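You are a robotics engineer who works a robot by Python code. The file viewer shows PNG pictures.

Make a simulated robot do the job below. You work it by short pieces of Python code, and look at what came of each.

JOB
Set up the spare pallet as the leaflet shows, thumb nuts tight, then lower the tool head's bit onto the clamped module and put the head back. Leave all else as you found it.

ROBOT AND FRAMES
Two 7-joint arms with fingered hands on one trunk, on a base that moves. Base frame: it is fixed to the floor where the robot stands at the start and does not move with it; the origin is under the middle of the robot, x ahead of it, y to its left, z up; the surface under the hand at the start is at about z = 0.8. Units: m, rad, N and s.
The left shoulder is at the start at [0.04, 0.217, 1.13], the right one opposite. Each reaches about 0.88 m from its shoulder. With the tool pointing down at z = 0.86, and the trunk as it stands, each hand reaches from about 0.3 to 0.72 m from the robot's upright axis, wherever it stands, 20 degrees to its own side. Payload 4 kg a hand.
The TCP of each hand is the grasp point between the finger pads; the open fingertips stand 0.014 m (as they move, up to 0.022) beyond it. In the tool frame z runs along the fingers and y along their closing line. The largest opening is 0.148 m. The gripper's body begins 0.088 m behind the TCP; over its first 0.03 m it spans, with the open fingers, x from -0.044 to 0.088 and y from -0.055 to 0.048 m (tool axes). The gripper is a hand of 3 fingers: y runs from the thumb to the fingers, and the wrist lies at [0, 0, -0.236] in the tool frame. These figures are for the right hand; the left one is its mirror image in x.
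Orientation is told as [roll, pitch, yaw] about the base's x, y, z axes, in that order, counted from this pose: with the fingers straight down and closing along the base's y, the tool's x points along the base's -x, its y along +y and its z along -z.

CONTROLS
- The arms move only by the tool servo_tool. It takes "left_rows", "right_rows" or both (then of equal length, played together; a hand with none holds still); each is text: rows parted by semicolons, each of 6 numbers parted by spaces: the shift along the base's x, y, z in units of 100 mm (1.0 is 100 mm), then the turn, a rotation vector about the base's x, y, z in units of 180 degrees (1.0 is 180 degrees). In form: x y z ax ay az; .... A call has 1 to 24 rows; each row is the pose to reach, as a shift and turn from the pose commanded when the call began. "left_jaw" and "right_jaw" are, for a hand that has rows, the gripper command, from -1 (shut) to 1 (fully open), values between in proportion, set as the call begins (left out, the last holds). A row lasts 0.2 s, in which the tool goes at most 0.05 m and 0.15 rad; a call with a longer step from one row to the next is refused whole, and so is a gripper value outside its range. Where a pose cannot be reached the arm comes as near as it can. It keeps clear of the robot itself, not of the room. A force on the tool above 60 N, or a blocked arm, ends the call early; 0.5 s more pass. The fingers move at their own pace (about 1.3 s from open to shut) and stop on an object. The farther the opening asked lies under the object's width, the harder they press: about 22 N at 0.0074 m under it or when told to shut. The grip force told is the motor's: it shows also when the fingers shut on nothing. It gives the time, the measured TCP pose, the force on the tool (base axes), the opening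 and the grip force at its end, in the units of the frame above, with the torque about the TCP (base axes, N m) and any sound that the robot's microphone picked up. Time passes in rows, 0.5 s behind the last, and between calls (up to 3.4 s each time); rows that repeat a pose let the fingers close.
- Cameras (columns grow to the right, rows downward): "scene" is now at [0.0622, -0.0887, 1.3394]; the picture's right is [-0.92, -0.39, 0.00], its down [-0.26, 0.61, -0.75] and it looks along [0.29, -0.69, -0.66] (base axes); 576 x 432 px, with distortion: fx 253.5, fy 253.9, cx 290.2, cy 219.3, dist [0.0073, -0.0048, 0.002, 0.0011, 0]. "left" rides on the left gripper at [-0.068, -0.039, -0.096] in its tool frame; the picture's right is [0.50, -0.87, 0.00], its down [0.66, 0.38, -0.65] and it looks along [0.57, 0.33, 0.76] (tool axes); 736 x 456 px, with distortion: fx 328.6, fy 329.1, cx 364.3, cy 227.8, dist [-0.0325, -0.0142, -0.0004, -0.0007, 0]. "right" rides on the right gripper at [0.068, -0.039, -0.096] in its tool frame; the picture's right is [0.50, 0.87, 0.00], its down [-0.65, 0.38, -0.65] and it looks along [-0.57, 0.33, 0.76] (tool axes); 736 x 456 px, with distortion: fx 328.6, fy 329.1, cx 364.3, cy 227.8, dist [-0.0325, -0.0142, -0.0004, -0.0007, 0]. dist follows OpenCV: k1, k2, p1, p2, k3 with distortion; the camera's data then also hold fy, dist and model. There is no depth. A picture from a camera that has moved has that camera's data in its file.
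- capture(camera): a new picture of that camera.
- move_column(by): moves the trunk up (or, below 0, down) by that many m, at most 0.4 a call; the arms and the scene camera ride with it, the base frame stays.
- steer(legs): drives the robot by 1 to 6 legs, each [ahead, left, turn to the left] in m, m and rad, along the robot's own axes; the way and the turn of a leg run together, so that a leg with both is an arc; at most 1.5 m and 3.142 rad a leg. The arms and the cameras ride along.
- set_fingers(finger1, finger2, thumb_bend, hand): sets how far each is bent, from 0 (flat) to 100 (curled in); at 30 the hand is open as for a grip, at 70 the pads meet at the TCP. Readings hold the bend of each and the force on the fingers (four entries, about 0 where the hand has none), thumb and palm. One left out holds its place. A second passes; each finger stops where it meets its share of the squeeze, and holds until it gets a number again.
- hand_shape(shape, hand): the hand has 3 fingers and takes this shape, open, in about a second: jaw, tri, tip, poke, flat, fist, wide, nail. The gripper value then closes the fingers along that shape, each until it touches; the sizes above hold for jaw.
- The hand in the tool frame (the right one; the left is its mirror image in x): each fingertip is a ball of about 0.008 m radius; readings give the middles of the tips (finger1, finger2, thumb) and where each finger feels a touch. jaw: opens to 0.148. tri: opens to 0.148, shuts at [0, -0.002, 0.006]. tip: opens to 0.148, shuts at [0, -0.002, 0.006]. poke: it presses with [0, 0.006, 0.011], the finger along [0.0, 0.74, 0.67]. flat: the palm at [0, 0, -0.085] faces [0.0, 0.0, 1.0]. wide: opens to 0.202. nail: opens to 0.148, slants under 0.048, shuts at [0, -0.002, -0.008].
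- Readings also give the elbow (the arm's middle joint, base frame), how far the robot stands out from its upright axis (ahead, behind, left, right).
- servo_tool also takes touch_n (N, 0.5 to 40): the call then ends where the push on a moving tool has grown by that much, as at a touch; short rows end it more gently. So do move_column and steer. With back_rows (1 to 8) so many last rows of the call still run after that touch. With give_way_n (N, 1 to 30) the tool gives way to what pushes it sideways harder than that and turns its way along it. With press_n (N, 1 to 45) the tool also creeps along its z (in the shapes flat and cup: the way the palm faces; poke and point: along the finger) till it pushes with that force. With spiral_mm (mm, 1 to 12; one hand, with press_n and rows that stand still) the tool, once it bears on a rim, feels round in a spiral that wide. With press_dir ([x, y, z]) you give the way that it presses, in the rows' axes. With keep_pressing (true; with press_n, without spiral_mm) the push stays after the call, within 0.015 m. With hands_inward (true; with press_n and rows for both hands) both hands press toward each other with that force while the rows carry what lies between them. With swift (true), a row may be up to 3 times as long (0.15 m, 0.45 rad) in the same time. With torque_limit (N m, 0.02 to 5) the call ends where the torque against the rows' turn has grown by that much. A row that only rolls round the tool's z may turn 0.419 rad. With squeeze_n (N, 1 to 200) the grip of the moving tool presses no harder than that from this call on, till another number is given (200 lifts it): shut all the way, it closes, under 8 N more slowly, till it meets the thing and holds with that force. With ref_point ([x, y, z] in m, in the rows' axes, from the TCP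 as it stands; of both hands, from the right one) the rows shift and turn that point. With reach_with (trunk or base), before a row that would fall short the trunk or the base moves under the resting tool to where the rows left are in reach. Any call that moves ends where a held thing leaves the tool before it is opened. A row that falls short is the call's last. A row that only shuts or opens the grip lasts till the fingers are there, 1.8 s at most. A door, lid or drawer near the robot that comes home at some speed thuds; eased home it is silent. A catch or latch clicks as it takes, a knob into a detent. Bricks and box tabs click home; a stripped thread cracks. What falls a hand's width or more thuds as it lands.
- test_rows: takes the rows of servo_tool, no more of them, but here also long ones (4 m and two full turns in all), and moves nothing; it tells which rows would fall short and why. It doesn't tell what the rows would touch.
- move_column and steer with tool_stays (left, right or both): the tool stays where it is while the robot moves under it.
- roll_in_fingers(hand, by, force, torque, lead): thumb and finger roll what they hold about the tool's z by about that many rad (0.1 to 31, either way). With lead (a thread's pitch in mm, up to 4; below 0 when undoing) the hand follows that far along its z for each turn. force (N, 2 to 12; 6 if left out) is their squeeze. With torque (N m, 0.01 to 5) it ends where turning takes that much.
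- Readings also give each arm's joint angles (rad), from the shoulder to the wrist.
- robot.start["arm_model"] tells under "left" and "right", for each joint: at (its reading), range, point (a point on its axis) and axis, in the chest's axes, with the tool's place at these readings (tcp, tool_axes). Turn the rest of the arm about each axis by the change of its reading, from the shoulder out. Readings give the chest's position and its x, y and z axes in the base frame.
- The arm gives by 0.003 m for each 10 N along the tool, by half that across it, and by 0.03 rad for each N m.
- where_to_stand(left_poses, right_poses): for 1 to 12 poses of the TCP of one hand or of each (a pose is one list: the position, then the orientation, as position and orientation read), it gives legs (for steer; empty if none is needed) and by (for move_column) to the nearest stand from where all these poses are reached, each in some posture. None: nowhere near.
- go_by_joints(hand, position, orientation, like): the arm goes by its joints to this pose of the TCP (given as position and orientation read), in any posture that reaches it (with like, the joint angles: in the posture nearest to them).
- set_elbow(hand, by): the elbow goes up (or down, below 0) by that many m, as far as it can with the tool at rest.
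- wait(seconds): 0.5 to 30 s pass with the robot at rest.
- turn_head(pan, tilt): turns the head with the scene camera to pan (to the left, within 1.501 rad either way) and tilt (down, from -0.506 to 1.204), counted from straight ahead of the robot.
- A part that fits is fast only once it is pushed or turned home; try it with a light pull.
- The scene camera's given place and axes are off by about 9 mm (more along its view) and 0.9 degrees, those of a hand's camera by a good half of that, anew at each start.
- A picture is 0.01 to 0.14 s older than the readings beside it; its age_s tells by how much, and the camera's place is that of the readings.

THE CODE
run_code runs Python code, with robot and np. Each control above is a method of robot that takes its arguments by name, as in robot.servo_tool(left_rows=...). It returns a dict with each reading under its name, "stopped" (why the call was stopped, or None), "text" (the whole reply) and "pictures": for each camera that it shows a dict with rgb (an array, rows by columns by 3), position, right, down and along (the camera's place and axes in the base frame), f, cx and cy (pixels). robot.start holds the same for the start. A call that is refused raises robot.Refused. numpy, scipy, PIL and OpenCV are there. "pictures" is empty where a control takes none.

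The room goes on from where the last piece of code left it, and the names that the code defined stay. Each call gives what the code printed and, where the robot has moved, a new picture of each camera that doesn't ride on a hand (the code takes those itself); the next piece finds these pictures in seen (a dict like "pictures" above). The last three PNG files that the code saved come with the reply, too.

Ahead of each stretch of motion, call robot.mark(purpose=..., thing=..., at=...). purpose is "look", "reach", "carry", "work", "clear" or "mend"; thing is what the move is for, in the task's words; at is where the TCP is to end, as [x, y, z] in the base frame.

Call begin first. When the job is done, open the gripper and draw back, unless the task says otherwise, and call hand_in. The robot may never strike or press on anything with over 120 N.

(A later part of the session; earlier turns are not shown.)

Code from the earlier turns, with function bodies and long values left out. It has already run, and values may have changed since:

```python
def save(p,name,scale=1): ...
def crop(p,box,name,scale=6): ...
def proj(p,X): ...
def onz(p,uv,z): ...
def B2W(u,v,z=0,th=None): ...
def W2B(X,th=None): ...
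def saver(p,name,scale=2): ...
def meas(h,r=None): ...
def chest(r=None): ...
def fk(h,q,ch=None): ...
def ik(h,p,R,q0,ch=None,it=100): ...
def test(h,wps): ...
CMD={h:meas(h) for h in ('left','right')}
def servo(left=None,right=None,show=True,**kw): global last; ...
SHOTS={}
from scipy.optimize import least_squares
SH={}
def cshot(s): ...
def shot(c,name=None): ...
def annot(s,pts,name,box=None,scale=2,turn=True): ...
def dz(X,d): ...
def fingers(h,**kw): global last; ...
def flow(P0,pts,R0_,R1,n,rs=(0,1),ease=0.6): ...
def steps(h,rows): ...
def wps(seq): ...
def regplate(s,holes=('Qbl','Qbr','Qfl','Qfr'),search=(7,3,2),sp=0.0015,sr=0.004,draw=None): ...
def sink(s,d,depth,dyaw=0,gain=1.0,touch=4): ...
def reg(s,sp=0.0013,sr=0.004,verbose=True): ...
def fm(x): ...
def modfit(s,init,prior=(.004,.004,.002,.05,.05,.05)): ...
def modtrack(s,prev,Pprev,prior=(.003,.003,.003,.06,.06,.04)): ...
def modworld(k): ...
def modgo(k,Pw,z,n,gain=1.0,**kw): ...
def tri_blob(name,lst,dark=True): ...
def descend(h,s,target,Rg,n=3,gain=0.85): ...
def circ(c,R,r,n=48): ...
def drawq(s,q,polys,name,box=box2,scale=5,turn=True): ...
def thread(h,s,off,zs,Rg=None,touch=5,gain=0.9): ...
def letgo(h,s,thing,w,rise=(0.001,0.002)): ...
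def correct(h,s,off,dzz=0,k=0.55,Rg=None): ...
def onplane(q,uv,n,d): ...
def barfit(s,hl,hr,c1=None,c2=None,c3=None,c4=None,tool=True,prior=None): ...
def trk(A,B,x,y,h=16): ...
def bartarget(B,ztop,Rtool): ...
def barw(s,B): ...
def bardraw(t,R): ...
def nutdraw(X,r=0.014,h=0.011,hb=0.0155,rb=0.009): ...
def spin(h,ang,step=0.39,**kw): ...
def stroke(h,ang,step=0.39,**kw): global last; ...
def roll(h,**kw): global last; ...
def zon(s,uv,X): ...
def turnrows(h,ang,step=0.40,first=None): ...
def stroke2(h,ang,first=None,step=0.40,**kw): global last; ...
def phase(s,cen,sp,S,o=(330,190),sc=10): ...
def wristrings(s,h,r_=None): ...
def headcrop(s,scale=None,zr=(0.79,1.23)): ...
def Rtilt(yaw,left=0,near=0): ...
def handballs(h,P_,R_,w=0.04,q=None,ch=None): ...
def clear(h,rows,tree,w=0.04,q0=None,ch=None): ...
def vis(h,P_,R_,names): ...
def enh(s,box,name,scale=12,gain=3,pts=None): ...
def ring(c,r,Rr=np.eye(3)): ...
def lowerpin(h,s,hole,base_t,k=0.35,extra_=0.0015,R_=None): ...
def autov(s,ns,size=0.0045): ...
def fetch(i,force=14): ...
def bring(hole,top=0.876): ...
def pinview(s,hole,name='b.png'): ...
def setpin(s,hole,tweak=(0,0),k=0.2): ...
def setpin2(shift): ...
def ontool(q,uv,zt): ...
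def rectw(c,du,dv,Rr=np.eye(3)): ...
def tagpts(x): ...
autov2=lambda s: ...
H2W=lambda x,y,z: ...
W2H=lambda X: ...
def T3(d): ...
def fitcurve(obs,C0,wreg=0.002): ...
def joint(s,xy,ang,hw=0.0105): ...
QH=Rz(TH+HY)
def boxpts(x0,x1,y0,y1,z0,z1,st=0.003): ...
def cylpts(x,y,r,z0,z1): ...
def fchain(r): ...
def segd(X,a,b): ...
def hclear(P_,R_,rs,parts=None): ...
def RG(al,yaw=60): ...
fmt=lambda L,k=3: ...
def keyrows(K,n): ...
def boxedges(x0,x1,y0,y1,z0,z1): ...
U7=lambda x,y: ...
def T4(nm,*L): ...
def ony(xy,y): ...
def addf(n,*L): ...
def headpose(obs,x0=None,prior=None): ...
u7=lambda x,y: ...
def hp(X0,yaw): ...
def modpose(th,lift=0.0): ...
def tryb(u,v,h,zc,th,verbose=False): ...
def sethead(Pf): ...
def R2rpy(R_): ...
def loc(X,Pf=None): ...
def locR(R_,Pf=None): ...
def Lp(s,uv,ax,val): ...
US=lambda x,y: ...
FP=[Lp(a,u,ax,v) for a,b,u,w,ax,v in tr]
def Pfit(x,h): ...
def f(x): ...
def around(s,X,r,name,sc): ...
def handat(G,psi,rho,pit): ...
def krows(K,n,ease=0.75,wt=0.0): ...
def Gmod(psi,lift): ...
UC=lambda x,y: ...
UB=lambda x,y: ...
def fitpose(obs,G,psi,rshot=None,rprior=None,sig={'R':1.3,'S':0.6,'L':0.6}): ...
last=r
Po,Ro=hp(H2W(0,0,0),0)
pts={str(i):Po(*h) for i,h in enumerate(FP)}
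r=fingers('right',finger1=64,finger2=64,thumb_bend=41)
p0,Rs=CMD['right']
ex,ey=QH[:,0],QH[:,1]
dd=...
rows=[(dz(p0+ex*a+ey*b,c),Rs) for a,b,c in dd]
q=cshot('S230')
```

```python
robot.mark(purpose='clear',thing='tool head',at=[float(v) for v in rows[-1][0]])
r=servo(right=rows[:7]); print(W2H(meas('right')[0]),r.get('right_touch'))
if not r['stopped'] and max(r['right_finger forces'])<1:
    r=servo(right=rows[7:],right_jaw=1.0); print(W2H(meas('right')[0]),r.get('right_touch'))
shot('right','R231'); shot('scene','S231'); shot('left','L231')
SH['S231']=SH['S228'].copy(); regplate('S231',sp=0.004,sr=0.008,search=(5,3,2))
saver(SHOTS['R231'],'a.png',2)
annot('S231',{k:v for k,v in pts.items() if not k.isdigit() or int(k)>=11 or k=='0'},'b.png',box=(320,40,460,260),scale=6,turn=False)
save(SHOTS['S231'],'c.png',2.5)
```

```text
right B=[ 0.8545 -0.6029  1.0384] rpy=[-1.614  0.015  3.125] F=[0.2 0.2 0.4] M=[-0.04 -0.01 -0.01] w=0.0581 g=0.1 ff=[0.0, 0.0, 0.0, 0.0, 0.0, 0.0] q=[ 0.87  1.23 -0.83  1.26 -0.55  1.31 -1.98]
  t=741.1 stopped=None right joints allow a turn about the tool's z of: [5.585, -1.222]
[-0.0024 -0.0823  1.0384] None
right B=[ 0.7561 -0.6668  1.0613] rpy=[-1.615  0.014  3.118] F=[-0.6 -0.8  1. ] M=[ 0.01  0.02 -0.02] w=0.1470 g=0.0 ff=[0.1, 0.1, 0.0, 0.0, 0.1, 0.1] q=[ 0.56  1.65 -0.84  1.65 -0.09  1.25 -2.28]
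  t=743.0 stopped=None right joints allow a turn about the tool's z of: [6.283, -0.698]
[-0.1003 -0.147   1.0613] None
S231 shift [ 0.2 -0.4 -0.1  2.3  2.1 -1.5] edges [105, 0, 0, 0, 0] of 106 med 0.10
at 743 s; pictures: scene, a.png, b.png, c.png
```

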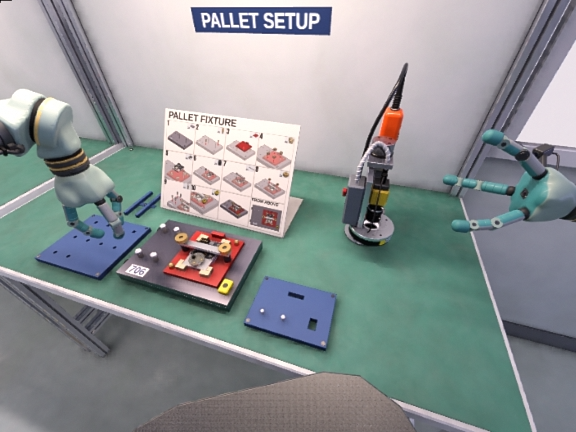

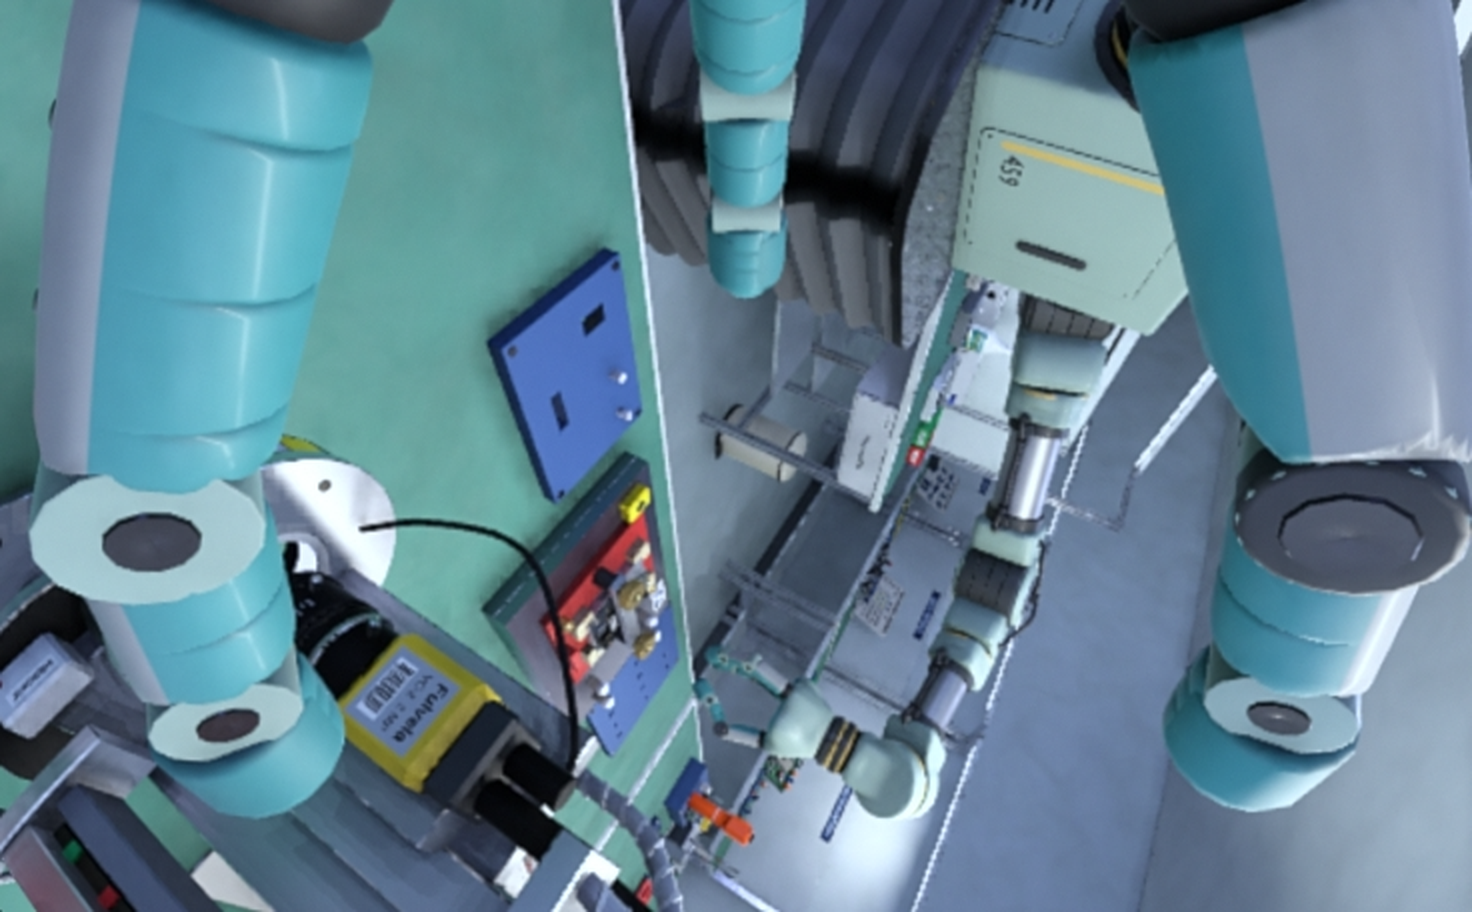

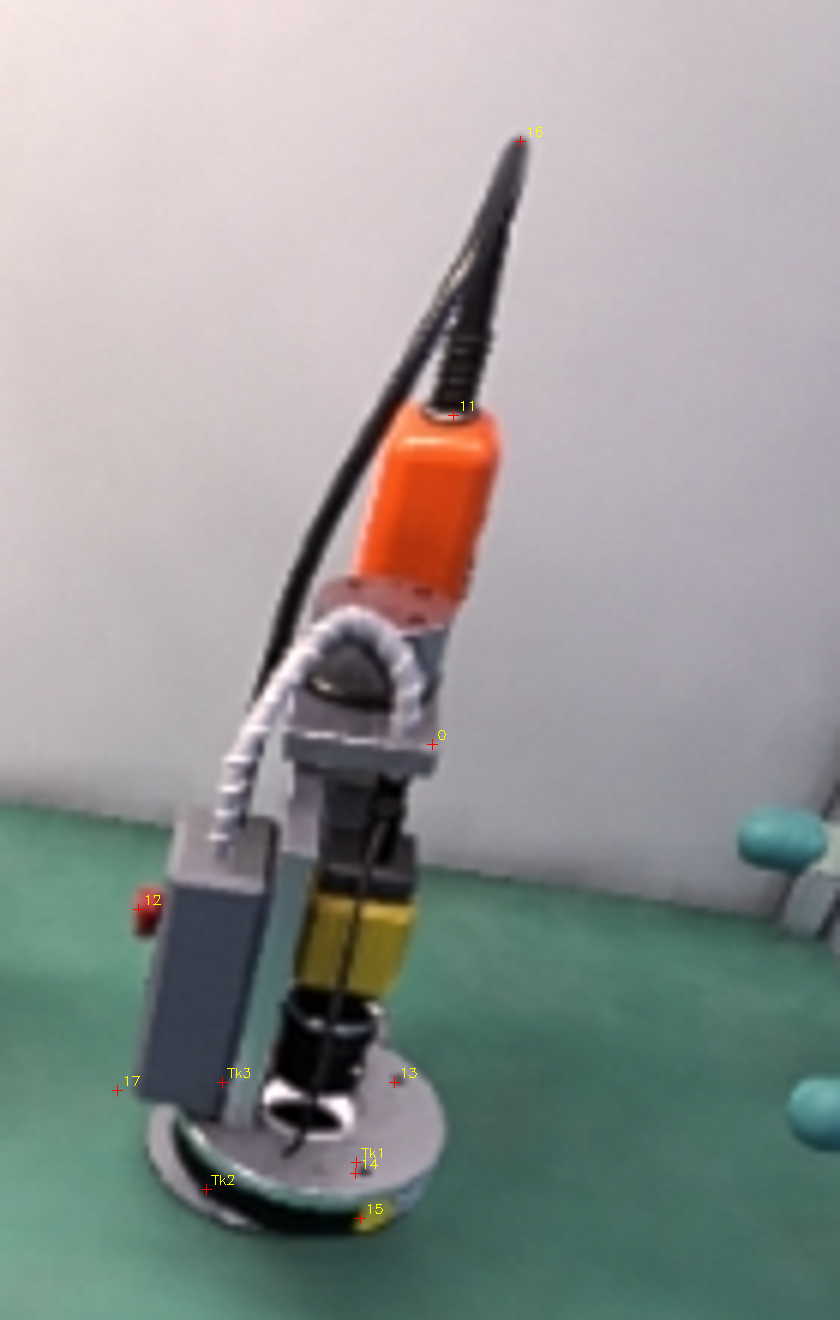

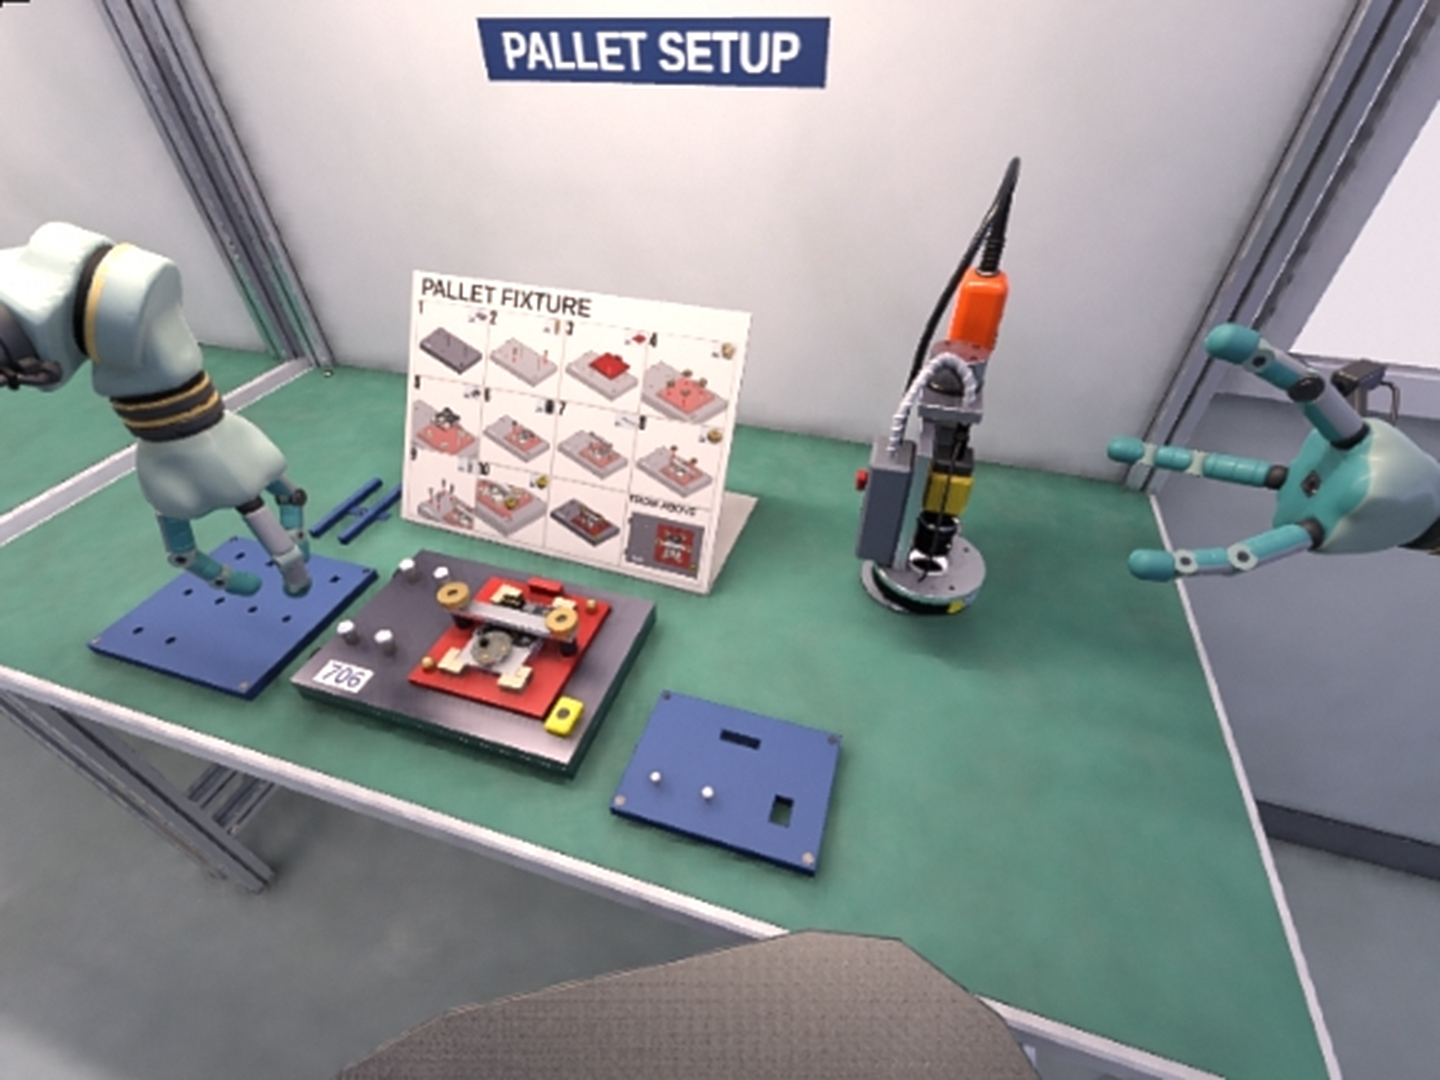

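```python
p0,Rl=CMD['left']; b0=W2B(p0)
rows=flow(p0,[B2W(b0[0]-0.01,b0[1]+0.012,0.985),B2W(b0[0]-0.04,b0[1]+0.045,1.04)],Rl,Rl,7)
t=test('left',rows); print(steps('left',rows),t)
if 'every row is in reach' in t:
    robot.mark(purpose='clear',thing='spare pallet',at=[float(v) for v in rows[-1][0]])
    r=servo(left=rows,left_jaw=1.0)
shot('scene','S232'); shot('left','L232')
crop(SHOTS['S232'],(105,205,275,320),'a.png',8); saver(SHOTS['L232'],'b.png',2); crop(SHOTS['S232'],(155,100,310,245),'c.png',8)
SH['S232']=SH['S231'].copy()
obs=[('S231',FP[11],US(453,414)),('S231',FP[12],US(147,911)),('S231',FP[13],US(401,1080)),('S231',FP[14],US(364,1171)),('S231',FP[15],US(373,1216)),('S231',FP[16],US(521,141)),('S231',FP[0],US(438,744))]
def f(x):
    Pf,_=hp(H2W(x[0],x[1],0),x[2]); return np.concatenate([proj(cshot(s),Pf(*h))[0]-uv for s,h,uv in obs])
sol=least_squares(f,np.zeros(3),x_scale=0.01); print('head offset mm',np.round(sol.x[:2]*1000,1),'yaw',np.round(np.degrees(sol.x[2]),1),'res',np.round(sol.fun,1))
```

```text
(np.float64(0.022835347760423928), np.float64(0.0)) every row is in reach
left fingertips at the last pose, as now bent (base frame): [[0.507, -0.132, 1.034], [0.5, -0.171, 1.034], [0.538, -0.158, 1.034]]
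left B=[0.5334 0.0639 1.0405] rpy=[0.009 0.007 1.812] F=[ 0.4 -0.2  0.4] M=[-0.    0.03  0.01] w=0.1473 g=0.0 ff=[0.1, 0.0, 0.0, 0.1, 0.0, 0.0] q=[ 2.05  0.63 -2.02  1.02 -1.84  2.03 -0.62]
  t=744.8 stopped=None left joints allow a turn about the tool's z of: [2.269, -4.014]
head offset mm [ 1.1 -1.9] yaw 1.3 res [-0.  -0.  -0.1 -0.1 -0.2 -0.1  0.2  0.1 -0.4  0.1 -0.1 -0.1  0.5 -0.1]
at 745 s; pictures: scene, a.png, b.png, c.png
```

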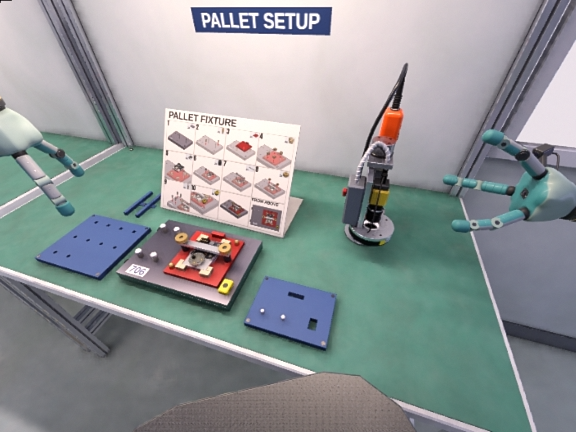

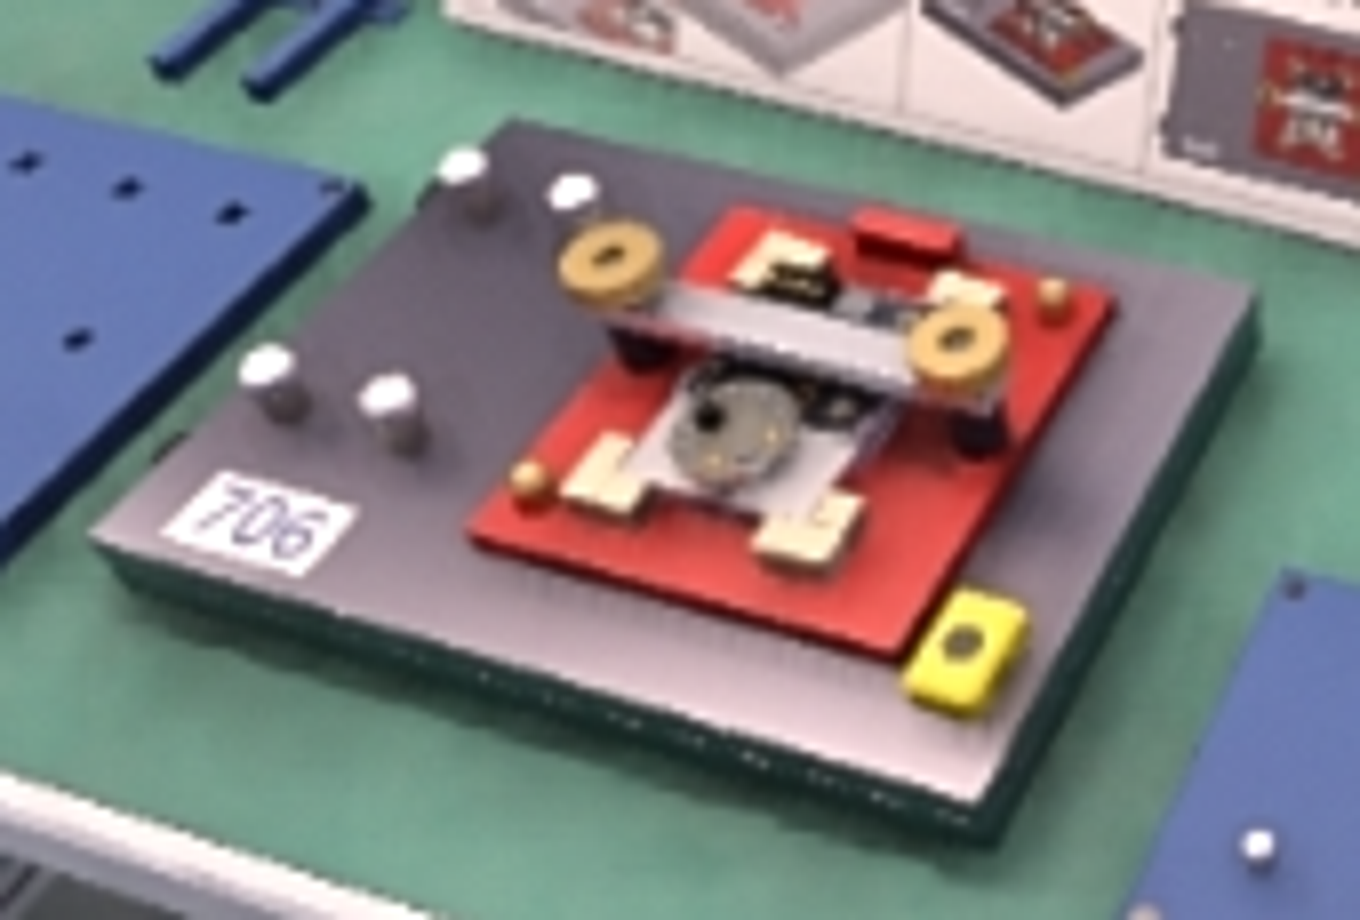

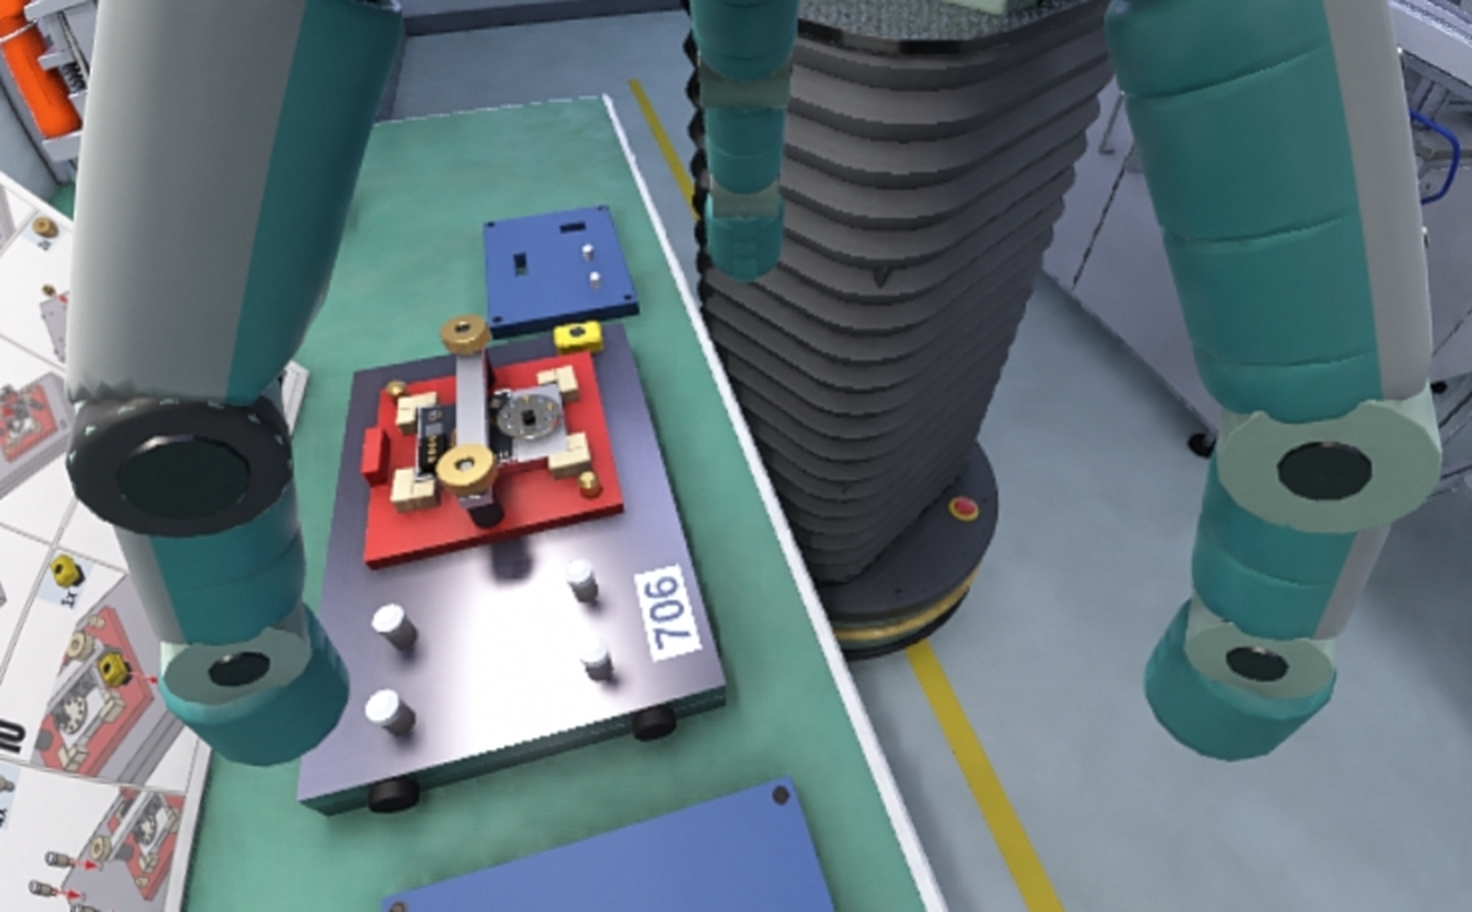

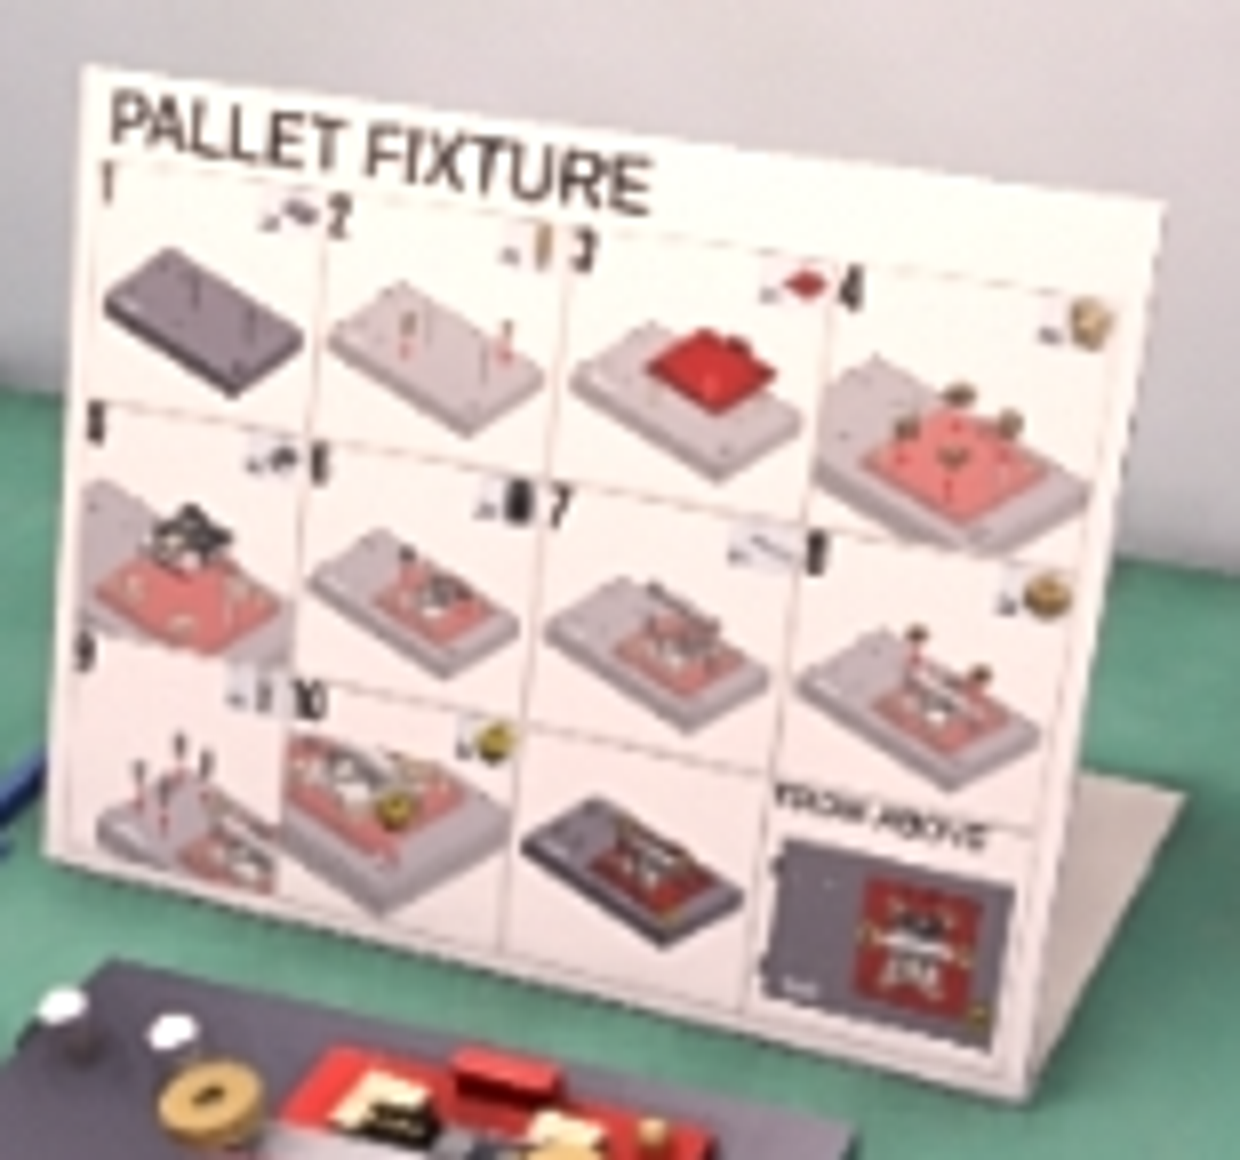

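Request:
hand_in()

```text
Handed in.
```

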